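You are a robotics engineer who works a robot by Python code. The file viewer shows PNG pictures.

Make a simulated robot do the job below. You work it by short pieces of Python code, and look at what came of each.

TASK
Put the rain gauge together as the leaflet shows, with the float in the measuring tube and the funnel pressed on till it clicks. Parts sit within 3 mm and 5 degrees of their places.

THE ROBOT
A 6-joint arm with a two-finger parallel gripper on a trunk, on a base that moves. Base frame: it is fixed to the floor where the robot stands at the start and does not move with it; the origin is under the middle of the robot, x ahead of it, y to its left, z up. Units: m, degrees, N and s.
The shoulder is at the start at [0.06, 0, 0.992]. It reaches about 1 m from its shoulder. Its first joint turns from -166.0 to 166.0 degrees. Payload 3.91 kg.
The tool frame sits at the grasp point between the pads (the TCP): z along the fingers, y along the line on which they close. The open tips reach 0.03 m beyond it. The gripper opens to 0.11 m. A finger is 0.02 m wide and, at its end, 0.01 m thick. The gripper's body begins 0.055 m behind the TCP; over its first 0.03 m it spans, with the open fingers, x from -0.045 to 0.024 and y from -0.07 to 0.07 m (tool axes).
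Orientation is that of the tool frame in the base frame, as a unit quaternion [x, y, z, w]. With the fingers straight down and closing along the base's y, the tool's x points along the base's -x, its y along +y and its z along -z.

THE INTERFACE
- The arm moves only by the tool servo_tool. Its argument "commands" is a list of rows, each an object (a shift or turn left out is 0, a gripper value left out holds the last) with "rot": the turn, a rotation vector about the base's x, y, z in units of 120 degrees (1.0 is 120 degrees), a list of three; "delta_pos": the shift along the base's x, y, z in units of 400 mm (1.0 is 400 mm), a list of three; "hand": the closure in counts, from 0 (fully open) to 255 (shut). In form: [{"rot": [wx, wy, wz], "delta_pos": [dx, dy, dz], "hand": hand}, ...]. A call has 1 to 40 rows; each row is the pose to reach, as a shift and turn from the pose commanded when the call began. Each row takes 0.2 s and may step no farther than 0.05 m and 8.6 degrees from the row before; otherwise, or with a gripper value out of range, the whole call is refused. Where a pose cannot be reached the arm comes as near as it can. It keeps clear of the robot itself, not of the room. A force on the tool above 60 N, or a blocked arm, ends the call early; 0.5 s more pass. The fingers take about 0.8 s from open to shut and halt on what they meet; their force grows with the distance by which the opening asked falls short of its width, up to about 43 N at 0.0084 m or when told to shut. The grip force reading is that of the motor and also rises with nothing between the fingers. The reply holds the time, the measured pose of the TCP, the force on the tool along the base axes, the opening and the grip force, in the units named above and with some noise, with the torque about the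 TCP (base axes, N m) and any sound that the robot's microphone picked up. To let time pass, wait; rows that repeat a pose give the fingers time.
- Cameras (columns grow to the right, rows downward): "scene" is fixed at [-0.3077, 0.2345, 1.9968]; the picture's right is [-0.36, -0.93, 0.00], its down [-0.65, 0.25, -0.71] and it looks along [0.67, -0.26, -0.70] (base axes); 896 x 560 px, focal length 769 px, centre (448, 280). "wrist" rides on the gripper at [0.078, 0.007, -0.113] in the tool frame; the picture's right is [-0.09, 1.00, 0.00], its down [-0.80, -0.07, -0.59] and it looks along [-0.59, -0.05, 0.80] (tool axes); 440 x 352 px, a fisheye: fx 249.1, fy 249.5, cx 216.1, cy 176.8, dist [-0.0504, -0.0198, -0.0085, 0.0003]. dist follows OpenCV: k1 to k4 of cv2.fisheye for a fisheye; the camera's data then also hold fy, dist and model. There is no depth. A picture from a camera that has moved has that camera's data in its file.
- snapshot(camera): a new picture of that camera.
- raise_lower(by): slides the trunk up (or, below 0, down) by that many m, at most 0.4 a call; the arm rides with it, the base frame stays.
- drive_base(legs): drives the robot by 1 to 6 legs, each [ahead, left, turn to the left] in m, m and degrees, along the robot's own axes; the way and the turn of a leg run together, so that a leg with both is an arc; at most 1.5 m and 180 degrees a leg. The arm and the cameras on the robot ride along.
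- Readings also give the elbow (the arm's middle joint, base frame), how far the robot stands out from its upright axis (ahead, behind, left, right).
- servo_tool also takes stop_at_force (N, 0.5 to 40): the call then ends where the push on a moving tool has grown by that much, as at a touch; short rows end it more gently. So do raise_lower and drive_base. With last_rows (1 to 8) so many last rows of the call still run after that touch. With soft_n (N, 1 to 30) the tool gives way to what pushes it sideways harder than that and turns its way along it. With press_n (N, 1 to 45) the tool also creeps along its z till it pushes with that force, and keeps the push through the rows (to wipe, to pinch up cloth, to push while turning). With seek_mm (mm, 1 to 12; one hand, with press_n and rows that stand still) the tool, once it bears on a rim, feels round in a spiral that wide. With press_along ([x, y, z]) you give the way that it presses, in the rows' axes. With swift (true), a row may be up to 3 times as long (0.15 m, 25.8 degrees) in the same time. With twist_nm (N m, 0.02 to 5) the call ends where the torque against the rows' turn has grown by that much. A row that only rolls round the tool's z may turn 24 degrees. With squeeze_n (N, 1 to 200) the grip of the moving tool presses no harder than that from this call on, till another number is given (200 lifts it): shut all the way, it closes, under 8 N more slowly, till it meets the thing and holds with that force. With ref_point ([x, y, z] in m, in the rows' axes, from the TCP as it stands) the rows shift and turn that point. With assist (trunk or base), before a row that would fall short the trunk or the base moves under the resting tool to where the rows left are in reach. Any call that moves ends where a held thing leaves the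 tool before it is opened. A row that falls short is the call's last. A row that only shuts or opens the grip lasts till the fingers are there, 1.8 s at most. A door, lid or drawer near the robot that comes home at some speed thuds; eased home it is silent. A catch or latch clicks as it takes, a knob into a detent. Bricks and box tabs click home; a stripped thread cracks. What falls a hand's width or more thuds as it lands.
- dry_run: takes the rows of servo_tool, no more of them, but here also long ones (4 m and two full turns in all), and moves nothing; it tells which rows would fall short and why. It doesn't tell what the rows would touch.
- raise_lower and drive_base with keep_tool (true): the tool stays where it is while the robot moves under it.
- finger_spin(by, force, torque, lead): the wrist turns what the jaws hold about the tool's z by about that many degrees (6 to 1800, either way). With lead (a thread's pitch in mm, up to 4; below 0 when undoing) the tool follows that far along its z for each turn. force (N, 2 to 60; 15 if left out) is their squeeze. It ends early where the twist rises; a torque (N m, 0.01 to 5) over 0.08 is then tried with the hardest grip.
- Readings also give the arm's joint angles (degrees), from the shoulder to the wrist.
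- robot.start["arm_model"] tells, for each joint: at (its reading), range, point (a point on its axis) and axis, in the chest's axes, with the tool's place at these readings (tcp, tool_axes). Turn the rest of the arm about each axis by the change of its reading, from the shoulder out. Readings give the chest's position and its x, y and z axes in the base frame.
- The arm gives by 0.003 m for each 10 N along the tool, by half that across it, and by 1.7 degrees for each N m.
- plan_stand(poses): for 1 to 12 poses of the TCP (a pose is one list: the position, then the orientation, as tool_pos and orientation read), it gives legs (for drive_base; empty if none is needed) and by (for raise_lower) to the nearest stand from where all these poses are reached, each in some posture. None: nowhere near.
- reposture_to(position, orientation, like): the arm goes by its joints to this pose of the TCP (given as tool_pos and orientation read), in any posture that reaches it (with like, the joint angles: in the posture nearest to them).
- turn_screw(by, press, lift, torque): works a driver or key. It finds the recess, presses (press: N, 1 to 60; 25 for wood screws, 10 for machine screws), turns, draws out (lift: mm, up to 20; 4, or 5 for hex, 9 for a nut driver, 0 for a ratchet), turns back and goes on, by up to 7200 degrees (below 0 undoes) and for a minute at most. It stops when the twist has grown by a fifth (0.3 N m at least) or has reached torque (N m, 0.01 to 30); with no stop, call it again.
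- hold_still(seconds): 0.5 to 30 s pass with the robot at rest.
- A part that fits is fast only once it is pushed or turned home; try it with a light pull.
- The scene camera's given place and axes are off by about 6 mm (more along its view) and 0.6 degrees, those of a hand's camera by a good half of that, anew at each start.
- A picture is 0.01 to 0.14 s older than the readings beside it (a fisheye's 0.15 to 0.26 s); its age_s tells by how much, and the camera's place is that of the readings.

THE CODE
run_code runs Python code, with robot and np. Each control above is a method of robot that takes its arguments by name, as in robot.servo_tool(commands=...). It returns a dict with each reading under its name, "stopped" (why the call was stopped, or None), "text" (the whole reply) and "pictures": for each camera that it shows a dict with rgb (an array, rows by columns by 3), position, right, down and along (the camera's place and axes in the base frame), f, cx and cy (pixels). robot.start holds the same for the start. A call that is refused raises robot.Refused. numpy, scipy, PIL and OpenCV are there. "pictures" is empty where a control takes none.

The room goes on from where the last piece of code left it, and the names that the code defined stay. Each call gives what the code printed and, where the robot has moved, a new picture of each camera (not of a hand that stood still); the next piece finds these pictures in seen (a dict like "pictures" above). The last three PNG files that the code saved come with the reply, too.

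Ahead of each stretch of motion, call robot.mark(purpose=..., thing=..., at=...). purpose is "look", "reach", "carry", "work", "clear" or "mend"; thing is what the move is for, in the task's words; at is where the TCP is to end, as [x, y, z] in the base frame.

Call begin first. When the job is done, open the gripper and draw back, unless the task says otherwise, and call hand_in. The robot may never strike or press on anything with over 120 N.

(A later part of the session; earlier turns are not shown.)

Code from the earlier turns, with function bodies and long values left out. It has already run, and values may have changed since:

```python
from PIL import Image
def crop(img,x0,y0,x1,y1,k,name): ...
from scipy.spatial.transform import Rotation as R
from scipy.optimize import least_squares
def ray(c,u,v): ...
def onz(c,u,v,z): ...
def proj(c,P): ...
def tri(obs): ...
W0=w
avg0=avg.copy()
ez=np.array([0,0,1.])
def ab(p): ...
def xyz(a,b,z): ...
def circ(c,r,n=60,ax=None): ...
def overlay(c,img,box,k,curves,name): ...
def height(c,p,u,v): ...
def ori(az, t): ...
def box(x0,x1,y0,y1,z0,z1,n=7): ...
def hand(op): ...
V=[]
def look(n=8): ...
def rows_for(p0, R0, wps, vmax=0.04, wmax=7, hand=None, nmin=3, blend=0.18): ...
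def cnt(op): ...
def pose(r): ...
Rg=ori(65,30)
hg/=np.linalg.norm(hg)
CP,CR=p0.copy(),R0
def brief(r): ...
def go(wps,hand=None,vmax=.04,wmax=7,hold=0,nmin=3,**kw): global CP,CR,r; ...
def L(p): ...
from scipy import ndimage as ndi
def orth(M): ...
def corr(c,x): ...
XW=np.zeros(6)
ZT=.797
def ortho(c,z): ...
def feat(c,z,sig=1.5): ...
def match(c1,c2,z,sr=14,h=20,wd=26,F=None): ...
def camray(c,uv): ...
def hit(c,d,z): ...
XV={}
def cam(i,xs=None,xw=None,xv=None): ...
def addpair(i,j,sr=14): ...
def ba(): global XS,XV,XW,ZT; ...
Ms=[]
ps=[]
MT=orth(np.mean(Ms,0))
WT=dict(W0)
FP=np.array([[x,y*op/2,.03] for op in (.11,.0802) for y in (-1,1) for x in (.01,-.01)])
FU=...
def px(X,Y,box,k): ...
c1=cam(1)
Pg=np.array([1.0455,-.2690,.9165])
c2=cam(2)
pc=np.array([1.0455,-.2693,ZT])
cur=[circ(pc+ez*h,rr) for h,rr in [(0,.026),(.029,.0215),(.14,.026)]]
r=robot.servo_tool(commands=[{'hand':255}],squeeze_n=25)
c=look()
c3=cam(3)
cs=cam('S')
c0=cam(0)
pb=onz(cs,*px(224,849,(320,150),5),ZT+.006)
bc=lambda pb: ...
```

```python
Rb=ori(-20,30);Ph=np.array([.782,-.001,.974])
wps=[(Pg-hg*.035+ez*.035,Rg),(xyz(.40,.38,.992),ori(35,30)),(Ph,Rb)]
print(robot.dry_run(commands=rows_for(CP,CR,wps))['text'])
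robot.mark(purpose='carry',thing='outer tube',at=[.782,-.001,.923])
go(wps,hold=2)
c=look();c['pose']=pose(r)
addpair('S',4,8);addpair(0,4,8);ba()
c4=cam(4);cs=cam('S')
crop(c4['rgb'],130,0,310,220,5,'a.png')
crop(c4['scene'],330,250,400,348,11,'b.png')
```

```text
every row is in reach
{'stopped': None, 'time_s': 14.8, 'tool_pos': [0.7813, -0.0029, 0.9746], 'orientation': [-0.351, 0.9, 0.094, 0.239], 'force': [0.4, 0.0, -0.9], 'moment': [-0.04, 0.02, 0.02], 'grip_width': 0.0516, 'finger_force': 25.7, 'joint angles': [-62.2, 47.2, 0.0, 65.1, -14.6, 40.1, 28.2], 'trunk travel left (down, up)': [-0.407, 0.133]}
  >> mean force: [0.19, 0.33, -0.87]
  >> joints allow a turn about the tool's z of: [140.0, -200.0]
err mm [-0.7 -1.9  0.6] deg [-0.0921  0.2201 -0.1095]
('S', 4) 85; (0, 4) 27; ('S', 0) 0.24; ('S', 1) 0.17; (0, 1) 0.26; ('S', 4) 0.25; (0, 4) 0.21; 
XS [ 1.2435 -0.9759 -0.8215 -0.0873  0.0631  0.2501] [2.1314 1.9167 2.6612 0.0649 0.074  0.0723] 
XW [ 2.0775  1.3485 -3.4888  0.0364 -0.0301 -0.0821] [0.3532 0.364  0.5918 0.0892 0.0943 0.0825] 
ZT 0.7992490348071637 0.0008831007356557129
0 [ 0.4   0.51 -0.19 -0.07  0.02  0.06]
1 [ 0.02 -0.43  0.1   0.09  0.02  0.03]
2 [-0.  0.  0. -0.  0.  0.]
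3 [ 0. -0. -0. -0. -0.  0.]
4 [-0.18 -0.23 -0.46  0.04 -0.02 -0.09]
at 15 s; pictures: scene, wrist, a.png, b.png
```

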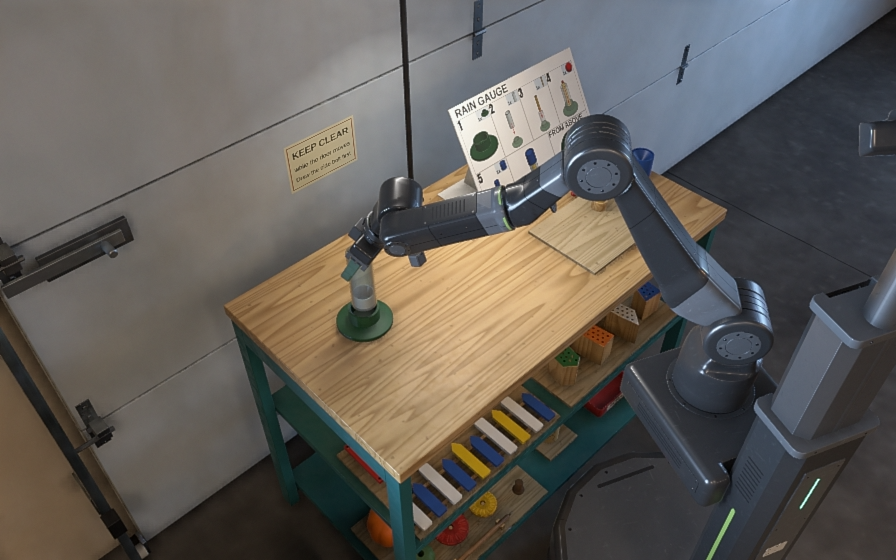

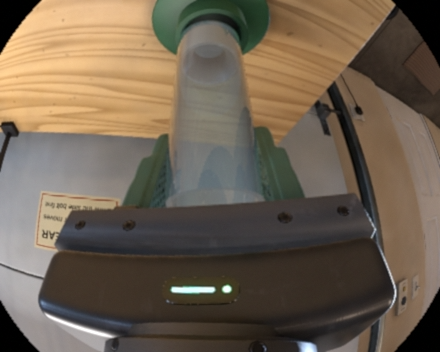

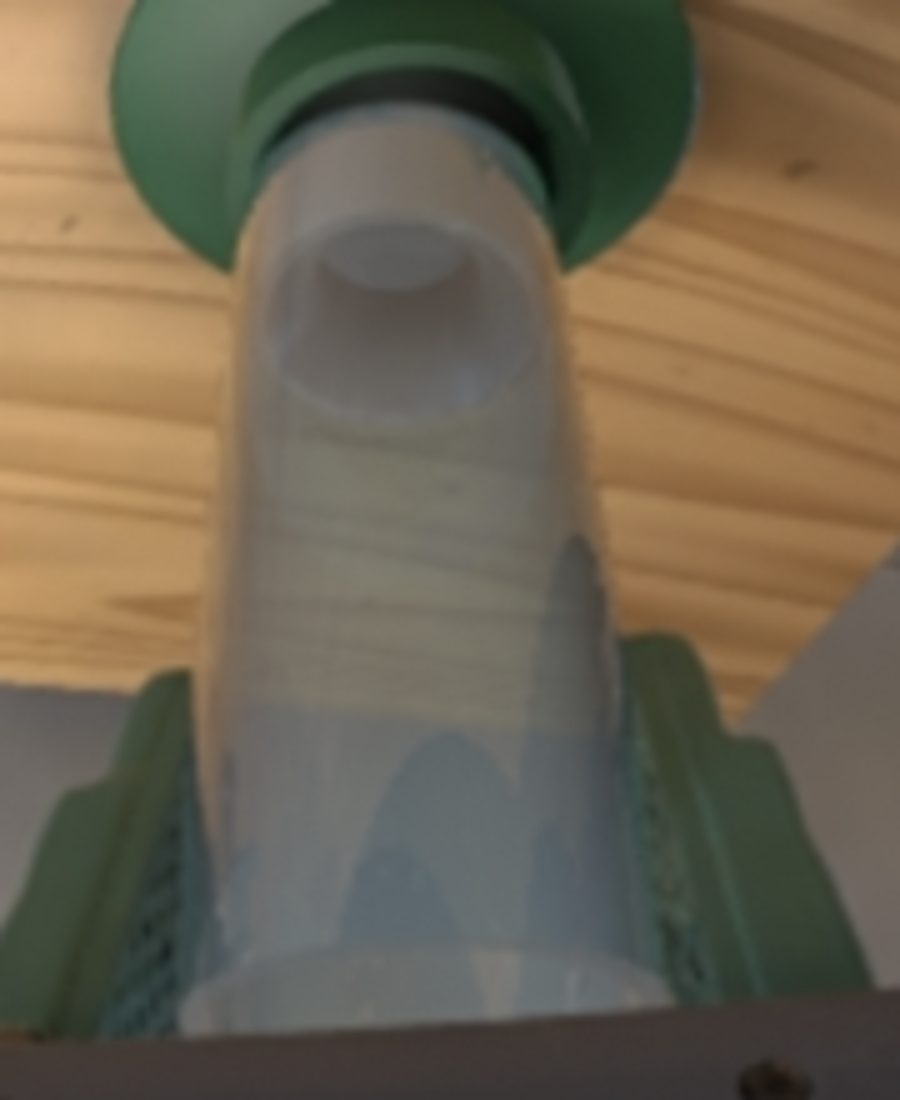

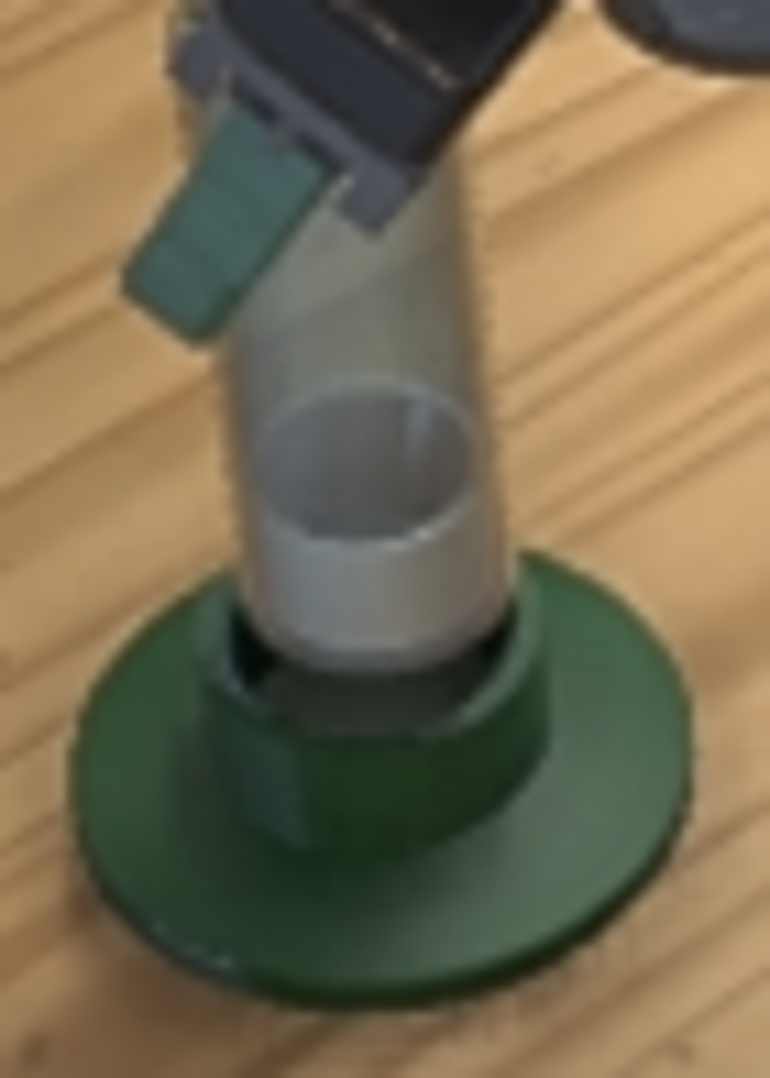

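```python
def arc(c,cen,rad,a0,a1,n=30):
    d=c['position']-cen;t=np.arctan2(d[1],d[0])+np.radians(np.linspace(a0,a1,n))
    return cen+rad*np.stack([np.cos(t),np.sin(t),0*t],1)
def sil(c,p0,p1,rad,side,n=25):
    P=p0+np.linspace(0,1,n)[:,None]*(p1-p0);ax=(p1-p0)/np.linalg.norm(p1-p0)
    d=c['position']-P;d-=np.outer(d@ax,ax);D=np.linalg.norm(d,axis=1,keepdims=True);u=d/D;v=np.cross(ax,u)
    return P+rad*(u*rad/D+side*v*np.sqrt(1-(rad/D)**2))
def efit(items,x0,prior=None,srs=(3,2,1.5)):
    # items: (cam,img,fun(x,dr)->pts,mode) mode: None=colour gradient, weights vector = signed gradient outward, ('ridge',w)
    x=np.array(x0,float)
    for sr in srs:
        T=[]
        for c,img,fn,mode in items:
            q=proj(c,fn(x,0));tg=np.gradient(q,axis=0);n=np.stack([-tg[:,1],tg[:,0]],1);n/=np.linalg.norm(n,axis=1,keepdims=True)
            n*=np.sign(((proj(c,fn(x,1e-4))-q)*n).sum(1))[:,None]
            s=np.arange(-sr-1.5,sr+1.51,.1);Q=q[:,None]+n[:,None]*s[None,:,None]
            pr=np.stack([ndi.map_coordinates(img[...,k],[Q[...,1],Q[...,0]],order=3,mode='nearest') for k in range(3)],-1)
            if isinstance(mode,tuple): sc=-ndi.gaussian_filter1d(pr,5,axis=1,order=2)@np.array(mode[1])
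            else:
                g=ndi.gaussian_filter1d(pr,3,axis=1,order=1);sc=np.linalg.norm(g,axis=2) if mode is None else g@np.array(mode)
            sc=sc[:,15:-15];ss=s[15:-15];k=sc.argmax(1);ok=(k>0)&(k<len(ss)-1)&(q[:,1]>1)
            T.append((q+n*ss[k][:,None],n,ok))
        def f(x,parts=False):
            res=[((proj(c,fn(x,0))-t)*n).sum(1)[ok] for (c,img,fn,mode),(t,n,ok) in zip(items,T)]
            if parts: return res
            if prior is not None: res.append((x-x0)/np.array(prior))
            return np.concatenate(res)
        x=least_squares(f,x,x_scale=.001,loss='soft_l1',f_scale=.3).x
    print('res',[(len(e),round(e.mean(),2),round(e.std(),2)) for e in f(x,True)])
    return x
def A(c,zi,ri,a0,a1): return lambda x,dr:arc(c,np.array([x[0],x[1],x[zi]]),x[ri]+dr,a0,a1)
items=[(cs,avg0,A(cs,2,3,-180,180),[0,1,0]),(cs,avg0,A(cs,2,4,-70,70),[0,-1,0]),(c4,c4['rgb'],A(c4,2,3,-60,60),[0,1,0]),(c4,c4['rgb'],A(c4,2,4,-55,55),[0,-1,0]),
 (c4,c4['rgb'],A(c4,5,6,70,135),[1,0,0]),(c4,c4['rgb'],A(c4,5,6,-135,-70),[1,0,0]),(cs,avg0,A(cs,5,6,90,145),[1,0,0]),(cs,avg0,A(cs,5,6,-145,-90),[1,0,0])]
xb=efit(items,[.782,-.001,.84,.0265,.033,.807,.06]);print(xb)
itb=items
items=[(cs,c4['scene'],A(cs,2,3,-70,70),[-1,0,0]),(c4,c4['rgb'],A(c4,2,3,-70,70),[-1,-1,-1]),(cs,c4['scene'],A(cs,4,5,-180,180),('r',[0,0,1])),(c4,c4['rgb'],A(c4,4,5,-180,180),('r',[0,0,1]))]
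xt=efit(items,[.7813,-.002,.856,.026,.885,.0215]);print(xt,xb[:3]-xt[:3])
cu=[circ([xb[0],xb[1],xb[z]],xb[k],90) for z,k in [(2,3),(2,4),(5,6)]]+[circ([xt[0],xt[1],xt[z]],xt[k],70) for z,k in [(2,3),(4,5)]]+[circ([xt[0],xt[1],xt[2]+.14],xt[3])]
overlay(c4,c4['rgb'],(140,0,290,215),6,cu,'a.png');overlay(cs,c4['scene'],(330,270,400,348),13,cu,'b.png')
```

```text
res [(28, np.float64(0.16), np.float64(0.19)), (30, np.float64(0.06), np.float64(0.16)), (30, np.float64(-0.09), np.float64(0.27)), (28, np.float64(0.05), np.float64(0.52)), (30, np.float64(-0.0), np.float64(0.09)), (30, np.float64(0.05), np.float64(0.34)), (30, np.float64(0.03), np.float64(0.12)), (30, np.float64(-0.07), np.float64(0.18))]
[ 0.7802 -0.0001  0.842   0.0268  0.0317  0.8094  0.0593]
res [(30, np.float64(-0.08), np.float64(0.17)), (27, np.float64(0.05), np.float64(0.2)), (29, np.float64(-0.08), np.float64(0.25)), (29, np.float64(0.05), np.float64(0.32))]
[ 0.7809 -0.003   0.8571  0.0261  0.8856  0.0212] [-0.0006  0.0029 -0.0151]
at 15 s; pictures: a.png, b.png
```

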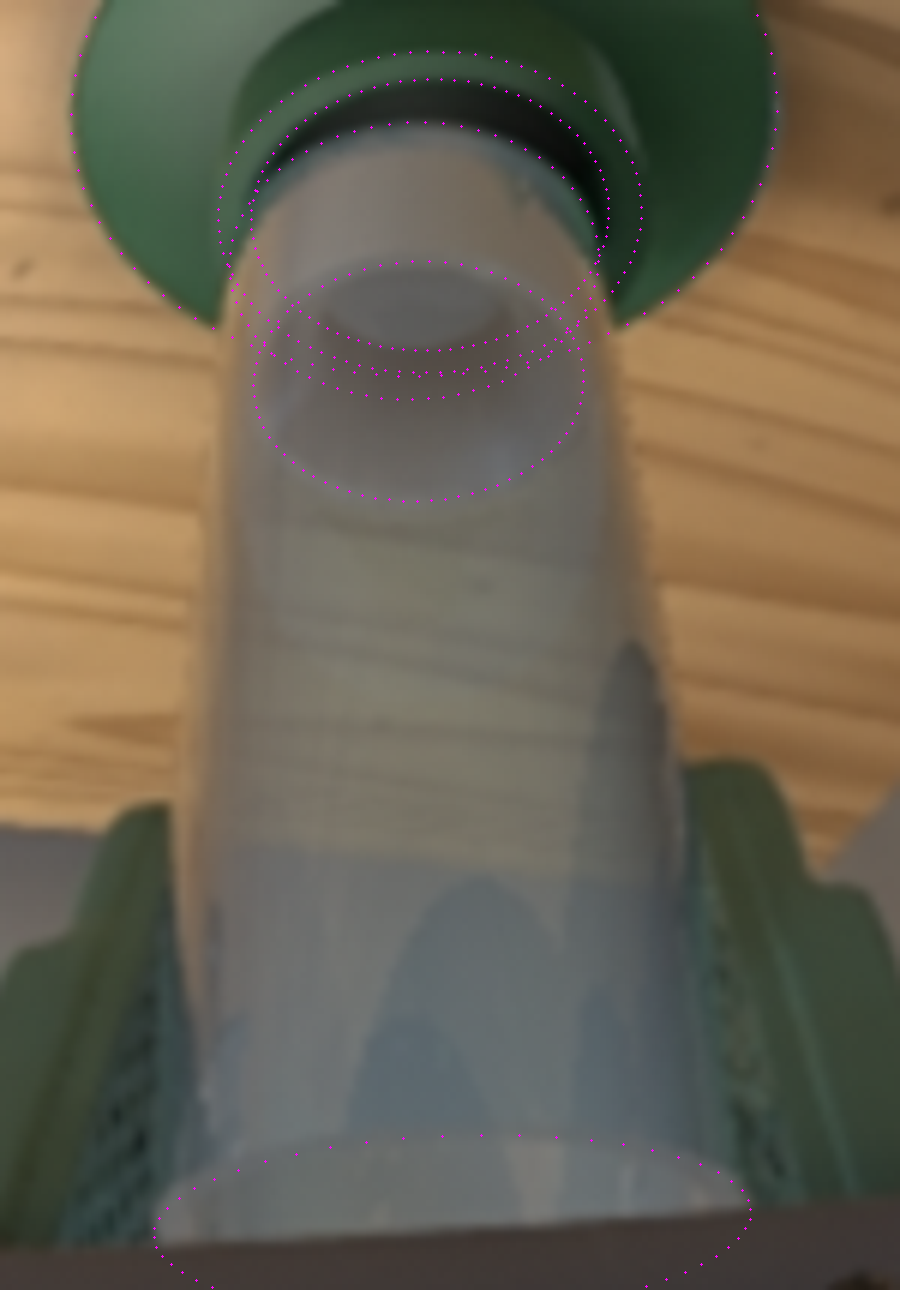

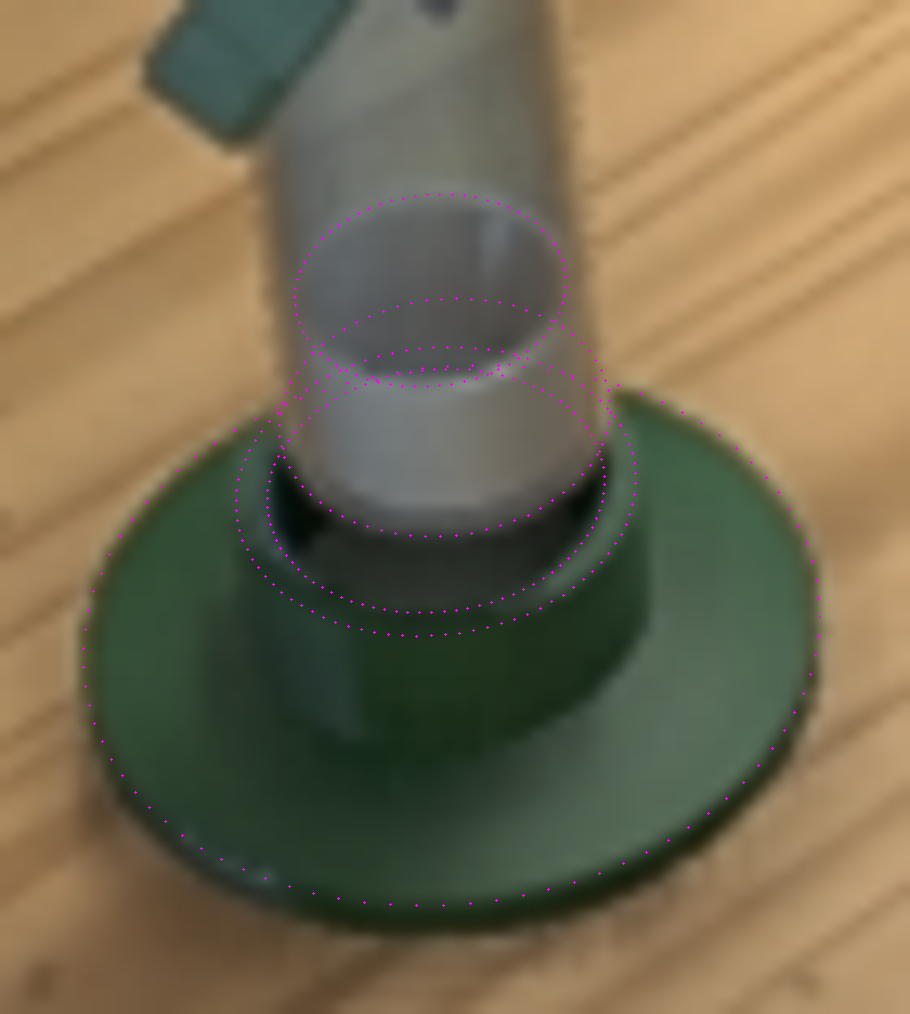

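```python
d=np.array([-.0006,.0029,0]);P1=CP+d-ez*.009;P2=CP+d-ez*.052
robot.mark(purpose='carry',thing='outer tube',at=L(P2+ez*.004))
go([(P1,Rb),(P2,Rb)],vmax=.005,stop_at_force=7)
c=look();c['pose']=pose(r)
c5=cam(5);crop(c5['rgb'],130,0,310,220,5,'a.png');overlay(cs,c5['scene'],(330,270,400,348),13,cu[:3],'b.png')
```

```text
{'stopped': "stopped in row 12: the force on the tool changed by as much as was asked; the commanded pose now lies on the row's line, as far along as the tool got", 'time_s': 17.8, 'tool_pos': [0.7813, 0.0001, 0.935], 'orientation': [-0.35, 0.9, 0.094, 0.241], 'force': [0.3, -0.4, 0.6], 'moment': [0.04, 0.02, -0.03], 'grip_width': 0.0516, 'finger_force': 25.3, 'joint angles': [-62.3, 50.0, 0.0, 67.3, -16.7, 35.1, 30.9], 'trunk travel left (down, up)': [-0.407, 0.133]}
  >> joints allow a turn about the tool's z of: [140.0, -200.0]
  >> stopped in row 12: the force on the tool changed by as much as was asked; the commanded pose now lies on the row's line, as far along as the tool got
err mm [-0.1 -1.8 13. ] deg [ 0.0162  0.0247 -0.2342]
at 18 s; pictures: scene, wrist, a.png, b.png
```

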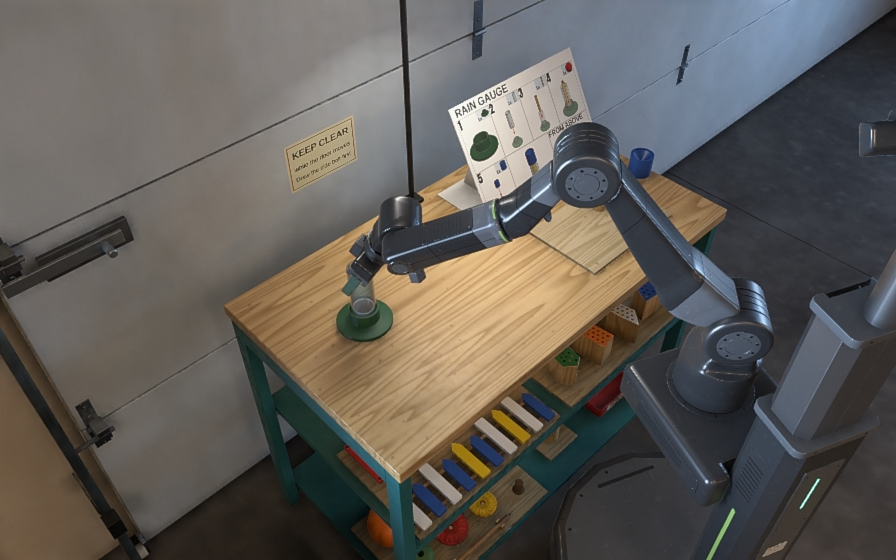

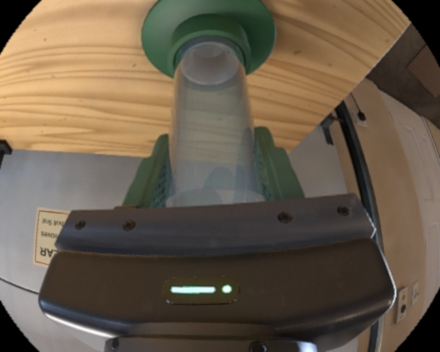

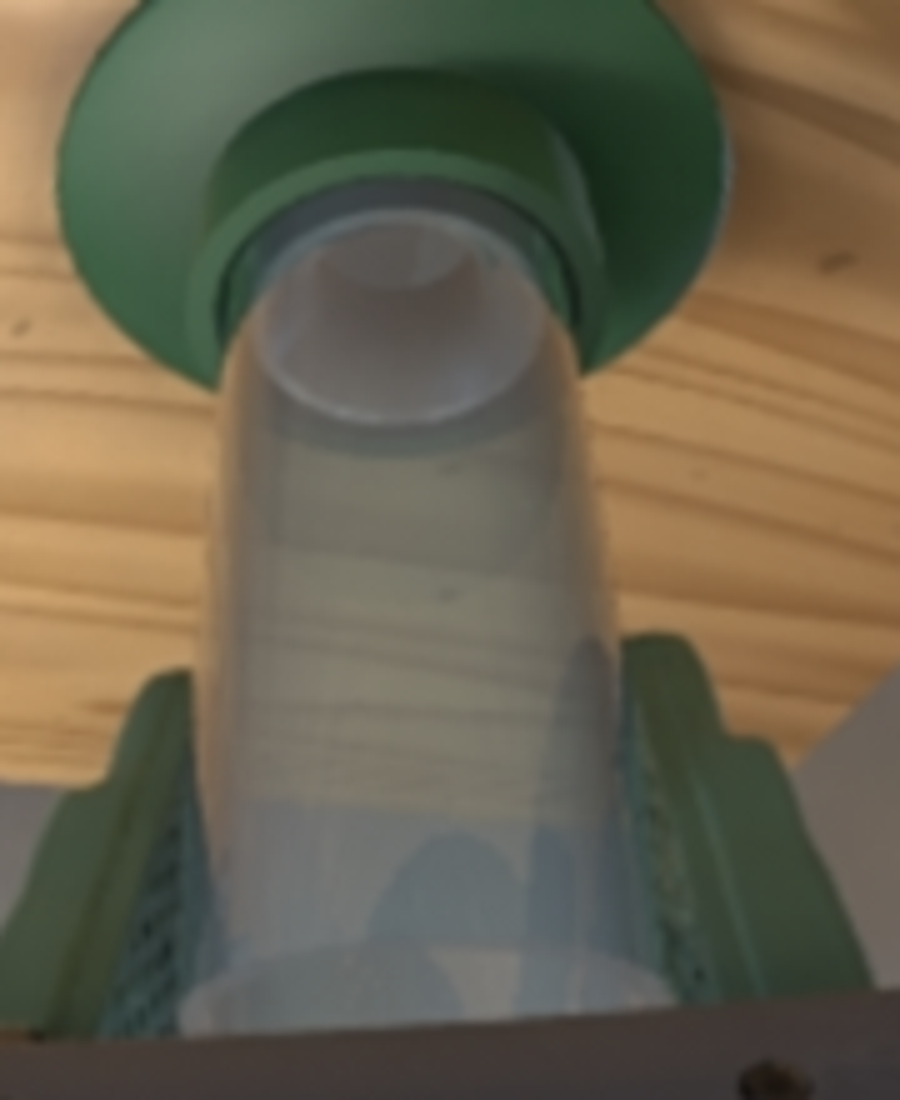

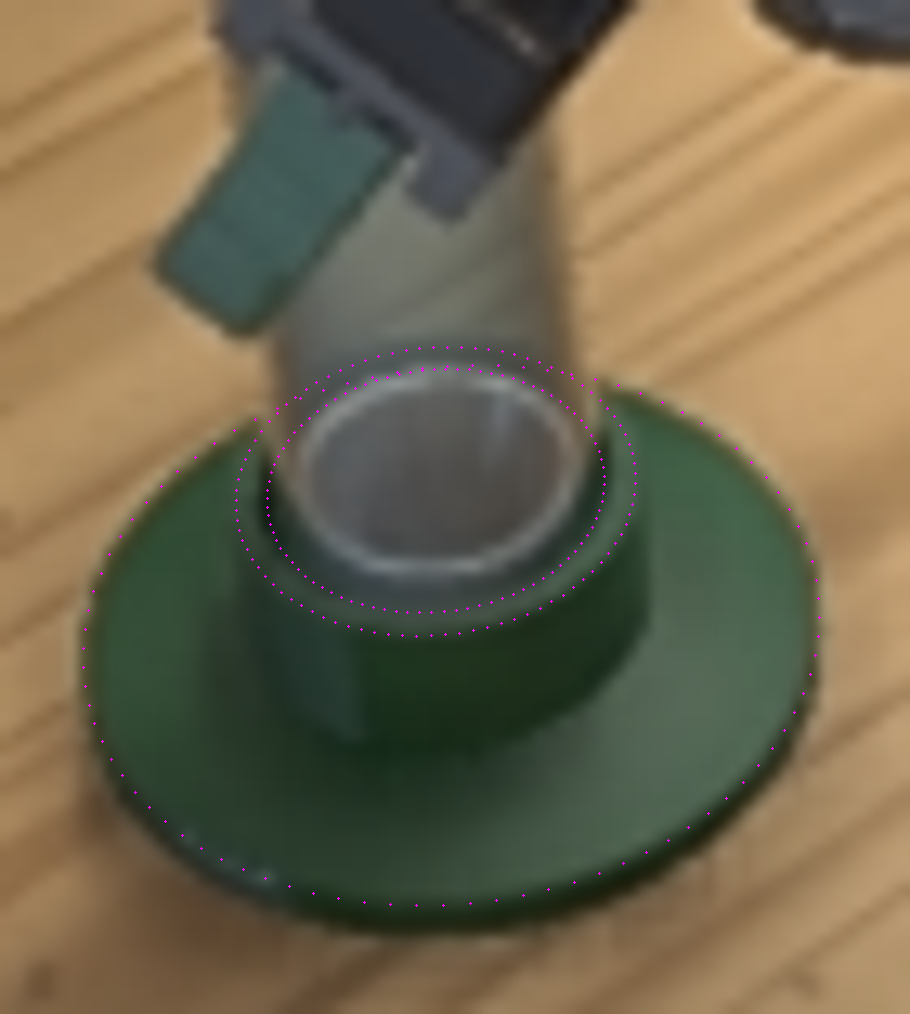

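```python
xf=efit([(cs,avg0,lambda x,dr:arc(cs,np.array([xb[0],xb[1],x[0]]),xb[3]+dr,135,225),[-1,0,0])],[.817]);print('floor',xf)
items=[(cs,c5['scene'],A(cs,2,3,-180,180),('r',[0,0,1])),(c5,c5['rgb'],A(c5,2,3,-180,180),('r',[0,0,1]))]
x=efit(items,[.7802,0,.846,.0212]);print(x,'bottom',x[2]-.0285)
ins=[(cam(1),V[1]['rgb']),(cam(2),V[2]['rgb'])]
crop(V[1]['rgb'],10,140,110,240,9,'a.png');crop(V[2]['rgb'],0,155,100,255,9,'b.png')
py=onz(cs,*px(532,462,(510,130),6),ZT+.005);print(py,height(cs,py,*px(585,155,(510,130),6)))
overlay(cs,avg0,(560,140,660,220),11,[circ(py,.019),circ(py+ez*.15,.0125)],'c.png')
```

```text
res [(30, np.float64(0.03), np.float64(0.2))]
floor [0.816]
res [(30, np.float64(0.09), np.float64(0.18)), (30, np.float64(0.0), np.float64(0.32))]
[ 0.7794 -0.0006  0.8465  0.0217] bottom 0.8180303529280326
[ 0.9314 -0.6436  0.8042] [ 0.9313 -0.6437  0.956 ]
at 18 s; pictures: a.png, b.png, c.png
```

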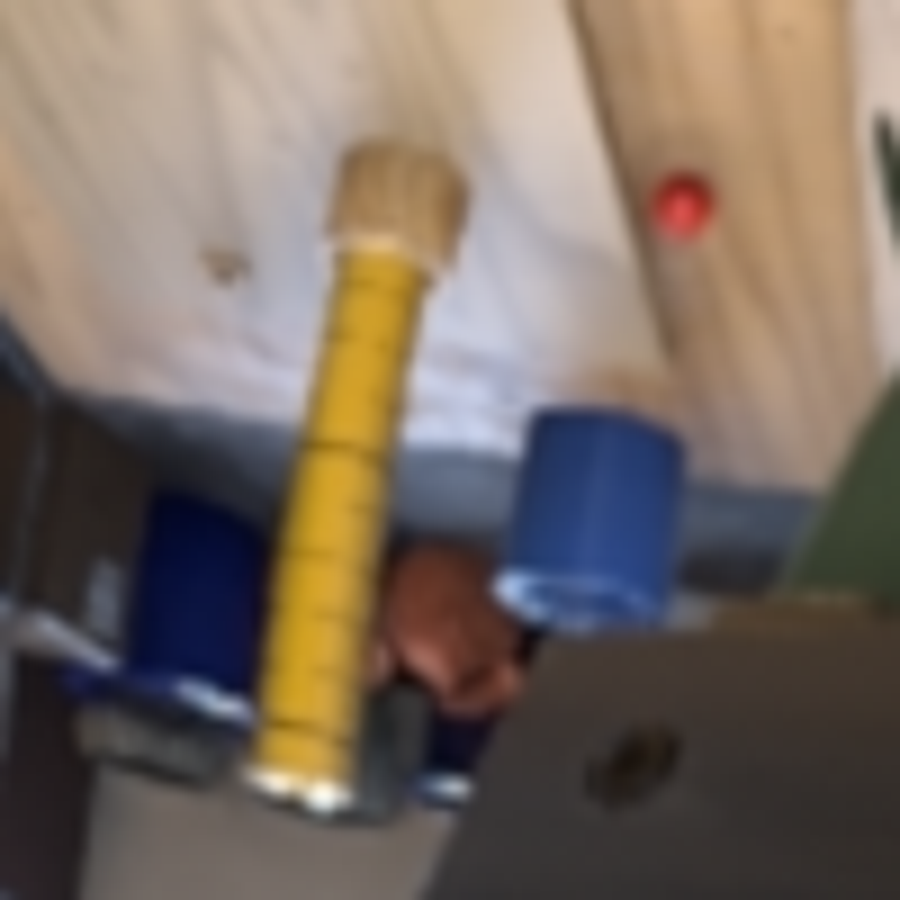

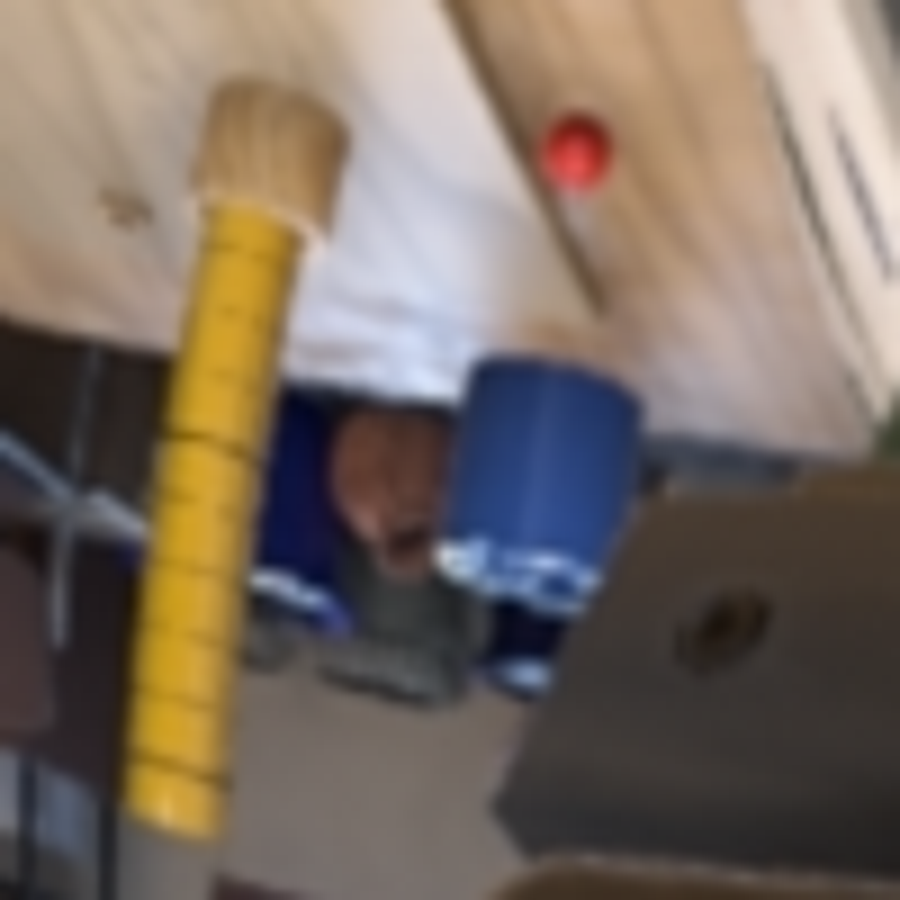

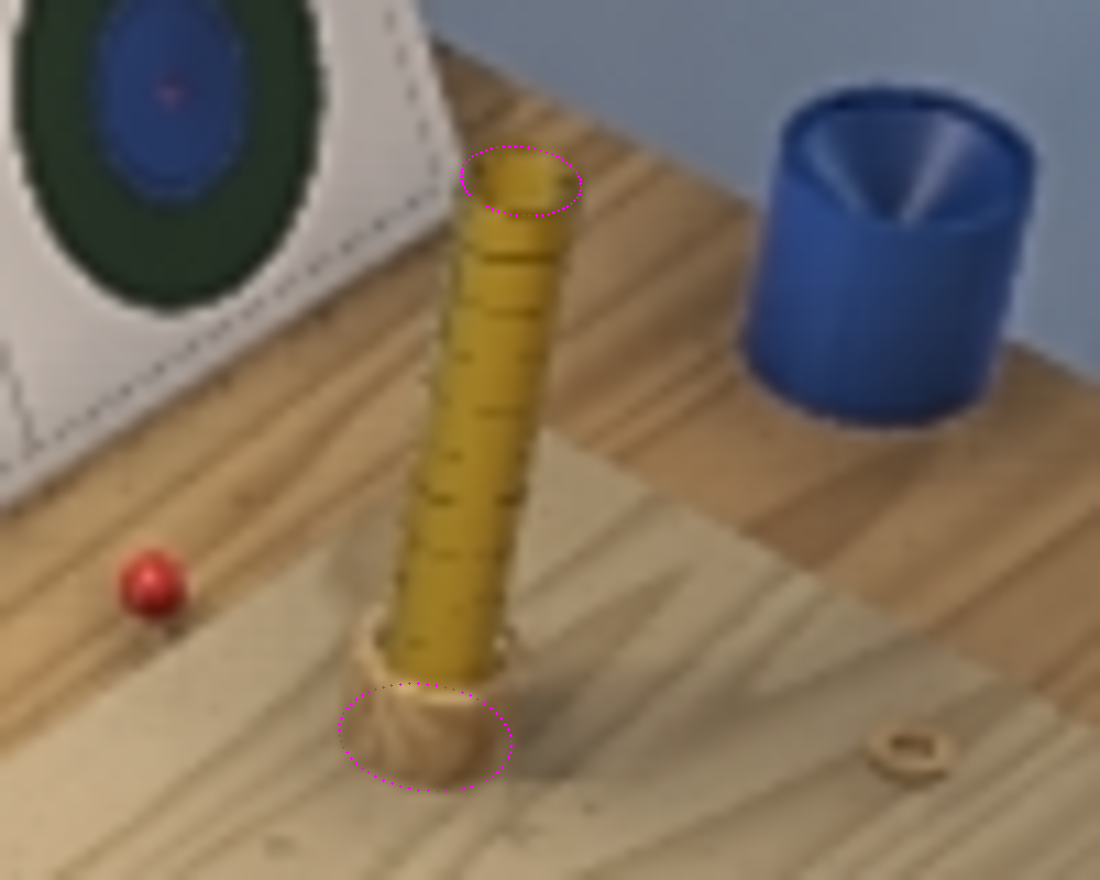

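```python
x=efit([(c4,c4['rgb'],lambda x,dr:arc(c4,np.array([xt[0],xt[1],x[0]]),x[1]+dr,110,250),[0,0,-1])],[.861,.0135]);print('inner floor',x[0]-xt[2],x[1])
print('yellow top',tri([(cs,*px(521,181,(560,140),11)),(cam(1),*px(303,785,(10,140),9)),(cam(2),*px(174,828,(0,155),9))]))
print('ball',tri([(cs,*px(152,584,(560,140),11)),(cam(1),*px(684,205,(10,140),9)),(cam(2),*px(577,152,(0,155),9))]))
robot.mark(purpose='clear',thing='outer tube',at=L(CP+ez*.1))
r=robot.servo_tool(commands=[{'hand':cnt(.075)}]);brief(r)
r=robot.raise_lower(by=.1);brief(r);CP,CR=pose(r)
c=look();c['pose']=pose(r)
Ry=ori(25,0)
robot.mark(purpose='reach',thing='measuring tube',at=[.932,-.644,.973])
go([(np.array([.86,-.35,1.06]),ori(3,14)),(np.array([.932,-.644,1.02]),Ry)],hand=cnt(.055),vmax=.045)
c=look();c['pose']=pose(r)
for i in (5,6,7): addpair('S',i,7)
addpair(0,6,6);addpair(4,6,6);addpair(0,7,6);ba()
crop(V[7]['rgb'],120,0,320,220,5,'a.png');crop(V[6]['rgb'],120,0,320,220,5,'b.png')
```

```text
res [(30, np.float64(0.03), np.float64(0.24))]
inner floor 0.00318219235331052 0.01305147734418004
yellow top (array([ 0.9275, -0.641 ,  0.957 ]), [array([0.0122, 0.1576]), array([-0.0578, -0.001 ]), array([0.1489, 0.1914])])
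ball (array([ 0.9984, -0.6103,  0.8071]), [array([0.0006, 0.3171]), array([0.1838, 0.0738]), array([-0.071 ,  0.3231])])
{'stopped': None, 'time_s': 18.6, 'tool_pos': [0.7808, -0.0007, 0.9341], 'orientation': [-0.354, 0.899, 0.095, 0.239], 'force': [-0.1, -0.5, 0.0], 'moment': [0.01, 0.01, -0.02], 'grip_width': 0.0746, 'finger_force': 0.0, 'joint angles': [-62.2, 50.0, 0.0, 67.3, -16.1, 35.1, 29.9], 'trunk travel left (down, up)': [-0.407, 0.133]}
  >> mean force: [0.27, 0.4, 0.16]
  >> joints allow a turn about the tool's z of: [140.0, -200.0]
{'stopped': None, 'time_s': 20.4, 'tool_pos': [0.7803, 0.0007, 1.0328], 'orientation': [-0.354, 0.899, 0.095, 0.239], 'force': [-0.4, -0.2, 0.4], 'moment': [-0.02, 0.0, 0.0], 'grip_width': 0.0746, 'finger_force': 0.0, 'joint angles': [-62.3, 50.1, 0.0, 67.4, -16.3, 34.9, 30.1], 'trunk travel left (down, up)': [-0.507, 0.033]}
{'stopped': None, 'time_s': 25.1, 'tool_pos': [0.9347, -0.6447, 1.0211], 'orientation': [0.021, 1.0, -0.001, 0.0], 'force': [1.0, -0.2, 0.5], 'moment': [-0.01, 0.0, 0.04], 'grip_width': 0.0533, 'finger_force': 0.2, 'joint angles': [0.1, 44.6, 0.0, 72.2, -0.3, 63.0, 2.0], 'trunk travel left (down, up)': [-0.507, 0.033]}
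  >> joints allow a turn about the tool's z of: [170.0, -170.0]
err mm [ 2.7 -0.7  1.1] deg [-0.1145  0.0023 -0.149 ]
('S', 5) 77; ('S', 6) 79; ('S', 7) 33; (0, 6) 24; (4, 6) 75; (0, 7) 18; ('S', 0) 0.22; ('S', 1) 0.19; (0, 1) 0.24; ('S', 4) 0.23; (0, 4) 0.23; ('S', 5) 0.23; ('S', 6) 0.24; ('S', 7) 0.27; (0, 6) 0.37; (4, 6) 0.19; (0, 7) 0.26; 
XS [ 1.689  -0.7895 -1.2649 -0.0902  0.046   0.2138] [1.6905 1.6593 1.7394 0.055  0.057  0.0425] 
XW [ 2.1526  1.3843 -3.7544  0.0401 -0.0366 -0.1275] [0.2917 0.3246 0.4985 0.0673 0.066  0.0546] 
ZT 0.7990255862304204 0.0006214817070806678
0 [ 0.38  0.49  0.04 -0.05  0.04  0.06]
1 [ 0.05 -0.56  0.18  0.11  0.06  0.06]
2 [-0. -0. -0.  0.  0. -0.]
3 [ 0. -0. -0. -0. -0. -0.]
4 [-0.09 -0.41 -0.37  0.04  0.04 -0.05]
5 [ 0.08 -0.17  0.06  0.01  0.   -0.04]
6 [-0.1   0.34 -0.22 -0.08 -0.06 -0.08]
7 [ 0.02  0.14 -0.31  0.03 -0.04  0.04]
at 25 s; pictures: scene, wrist, a.png, b.png
```

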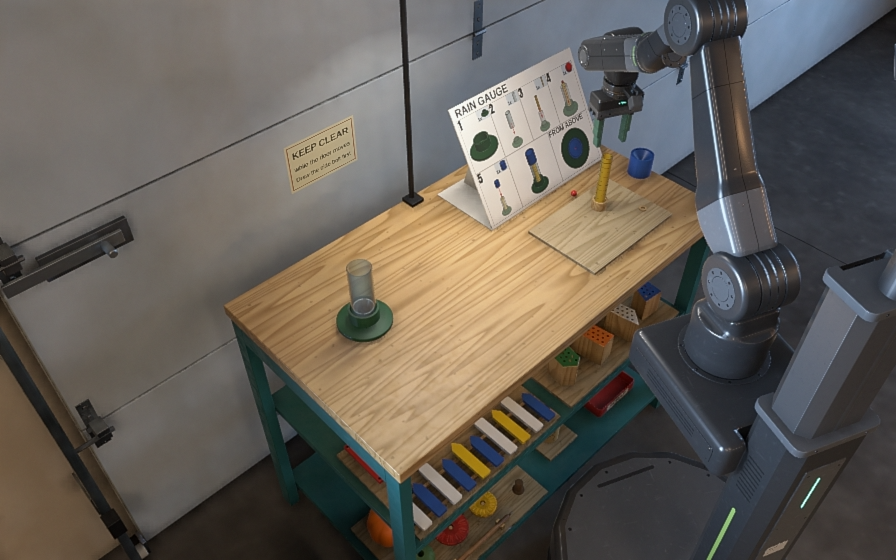

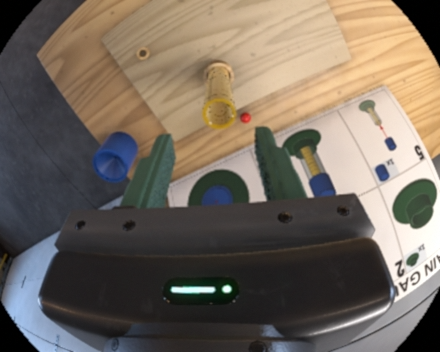

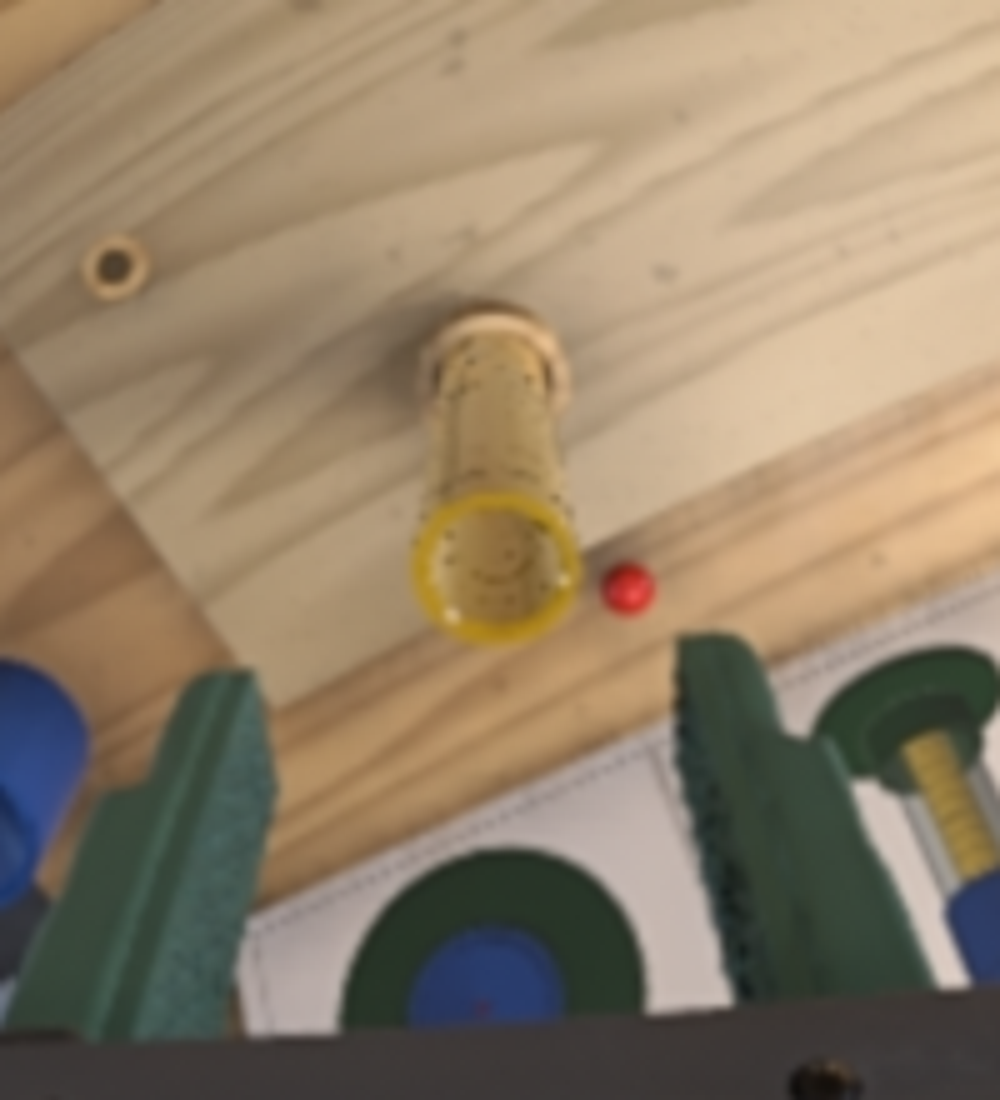

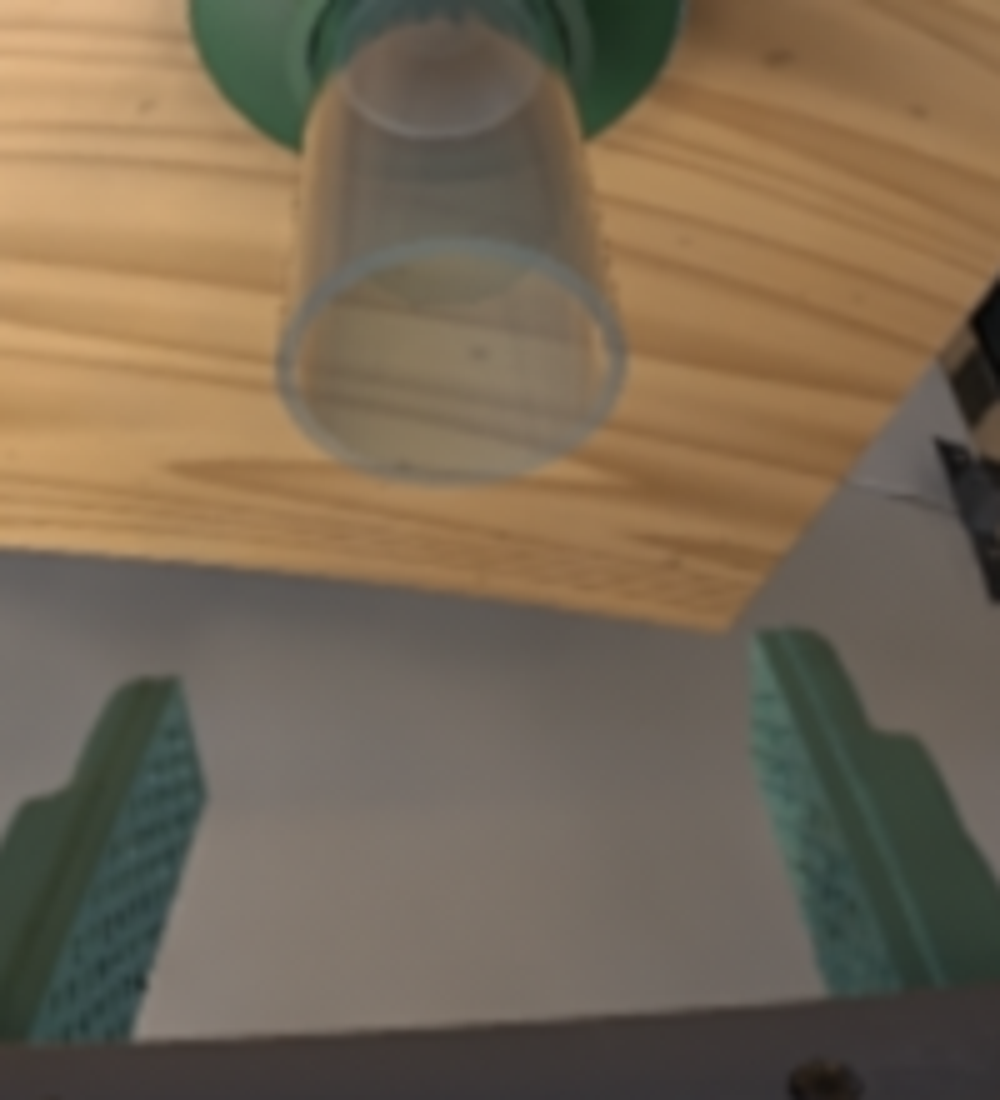

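```python
cs=cam('S');c6=cam(6);c7=cam(7)
def tcp(i):
    c=corr(V[i],XV.get(i,np.zeros(6)));Mw=np.stack([c['right'],c['down'],c['along']],1)@MT.T
    return c['position']-Mw@WT['position'],R.from_matrix(Mw)
for i in range(len(V)): print(i,tcp(i)[0],(tcp(i)[0]-V[i]['pose'][0])*1000)
xc=efit([(c6,c6['rgb'],A(c6,2,3,-180,180),[1,0,-1]),(c6,c6['rgb'],A(c6,2,4,-180,180),[-1,0,1]),(cs,c7['scene'],A(cs,2,3,95,265),[1,0,0])],[.780,0,.957,.026,.0235]);print('clear top',xc)
yl=[-.5,-.5,1]
xy=efit([(c7,c7['rgb'],A(c7,2,3,-180,180),yl),(c7,c7['rgb'],A(c7,2,4,-180,180),[.5,.5,-1]),(cs,avg0,A(cs,2,3,95,265),yl)],[.9275,-.641,.957,.0125,.0105]);print('yellow top',xy)
print('yellow top',tri([(cs,*px(521,181,(560,140),11)),(cam(1),*px(303,785,(10,140),9)),(cam(2),*px(174,828,(0,155),9)),(c7,*proj(c7,xy[:3])[0])]))
print('ball',tri([(cs,*px(152,584,(560,140),11)),(cam(1),*px(684,205,(10,140),9)),(cam(2),*px(577,152,(0,155),9)),(c7,*px(629,589,(120,0),5))]))
print('ring',tri([(cs,*px(911,745,(560,140),11)),(c7,*px(115,268,(120,0),5))]))
print('board speck',tri([(cs,*px(452,520,(510,130),6)),(c7,*px(665,271,(120,0),5))]))
print('holder',tri([(cs,*px(441,652,(560,140),11)),(c7,*px(493,383,(120,0),5))]))
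cu=[circ(xy[:3],xy[3]),circ(xy[:3],xy[4]),circ(xy[:3]-ez*.125,xy[3]),circ(xy[:3]-ez*.125,.018)]
overlay(c7,c7['rgb'],(190,50,260,135),12,cu,'a.png');overlay(cs,c7['scene'],(330,250,400,348),11,[circ(xc[:3],xc[3])],'b.png')
im=Image.fromarray(c7['rgb'].astype(np.uint8)).crop((270,75,440,260)).rotate(180).resize((1020,1110),Image.BICUBIC);im.save('c.png')
```

```text
0 [ 0.6201 -0.204   1.1151] [ 0.4094 -0.5351 -0.7987]
1 [ 0.9941 -0.2154  0.9724] [ 0.7904  0.8619 -1.2522]
2 [ 1.0441 -0.2697  0.9164] [-0.8454  0.3378 -0.7637]
3 [ 1.0461 -0.2691  0.9168] [ 0.7987  0.8348 -0.8923]
4 [ 0.7818 -0.0024  0.9737] [ 0.4699  0.4876 -0.9062]
5 [ 0.7807 -0.      0.9339] [-0.6048 -0.1133 -1.1347]
6 [ 0.7801 -0.0002  1.0321] [-0.1928 -0.8674 -0.7236]
7 [ 0.9342 -0.645   1.0216] [-0.5102 -0.3154  0.4728]
res [(30, np.float64(0.01), np.float64(0.13)), (30, np.float64(0.11), np.float64(0.43)), (30, np.float64(-0.11), np.float64(0.15))]
clear top [ 0.7792 -0.0002  0.9551  0.0261  0.0228]
res [(30, np.float64(-0.02), np.float64(0.25)), (30, np.float64(0.0), np.float64(0.38)), (19, np.float64(0.1), np.float64(0.35))]
yellow top [ 0.9282 -0.6406  0.9556  0.0132  0.0103]
yellow top (array([ 0.9276, -0.6406,  0.9571]), [array([-0.06  ,  0.1418]), array([-0.1443,  0.0998]), array([0.1795, 0.0539]), array([-0.1219,  0.0381])])
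ball (array([ 0.9983, -0.6101,  0.8071]), [array([0.0087, 0.3319]), array([0.0436, 0.1386]), array([-0.0292,  0.1613]), array([0.0462, 0.2162])])
ring (array([ 0.8807, -0.7356,  0.8129]), [array([-0.0204,  0.0022]), array([-0.034 , -0.0068])])
board speck (array([ 0.9052, -0.5922,  0.809 ]), [array([0.2478, 0.0999]), array([0.3859, 0.2925])])
holder (array([ 0.9266, -0.6406,  0.8326]), [array([0.0762, 0.0248]), array([0.1275, 0.0849])])
at 25 s; pictures: a.png, b.png, c.png
```

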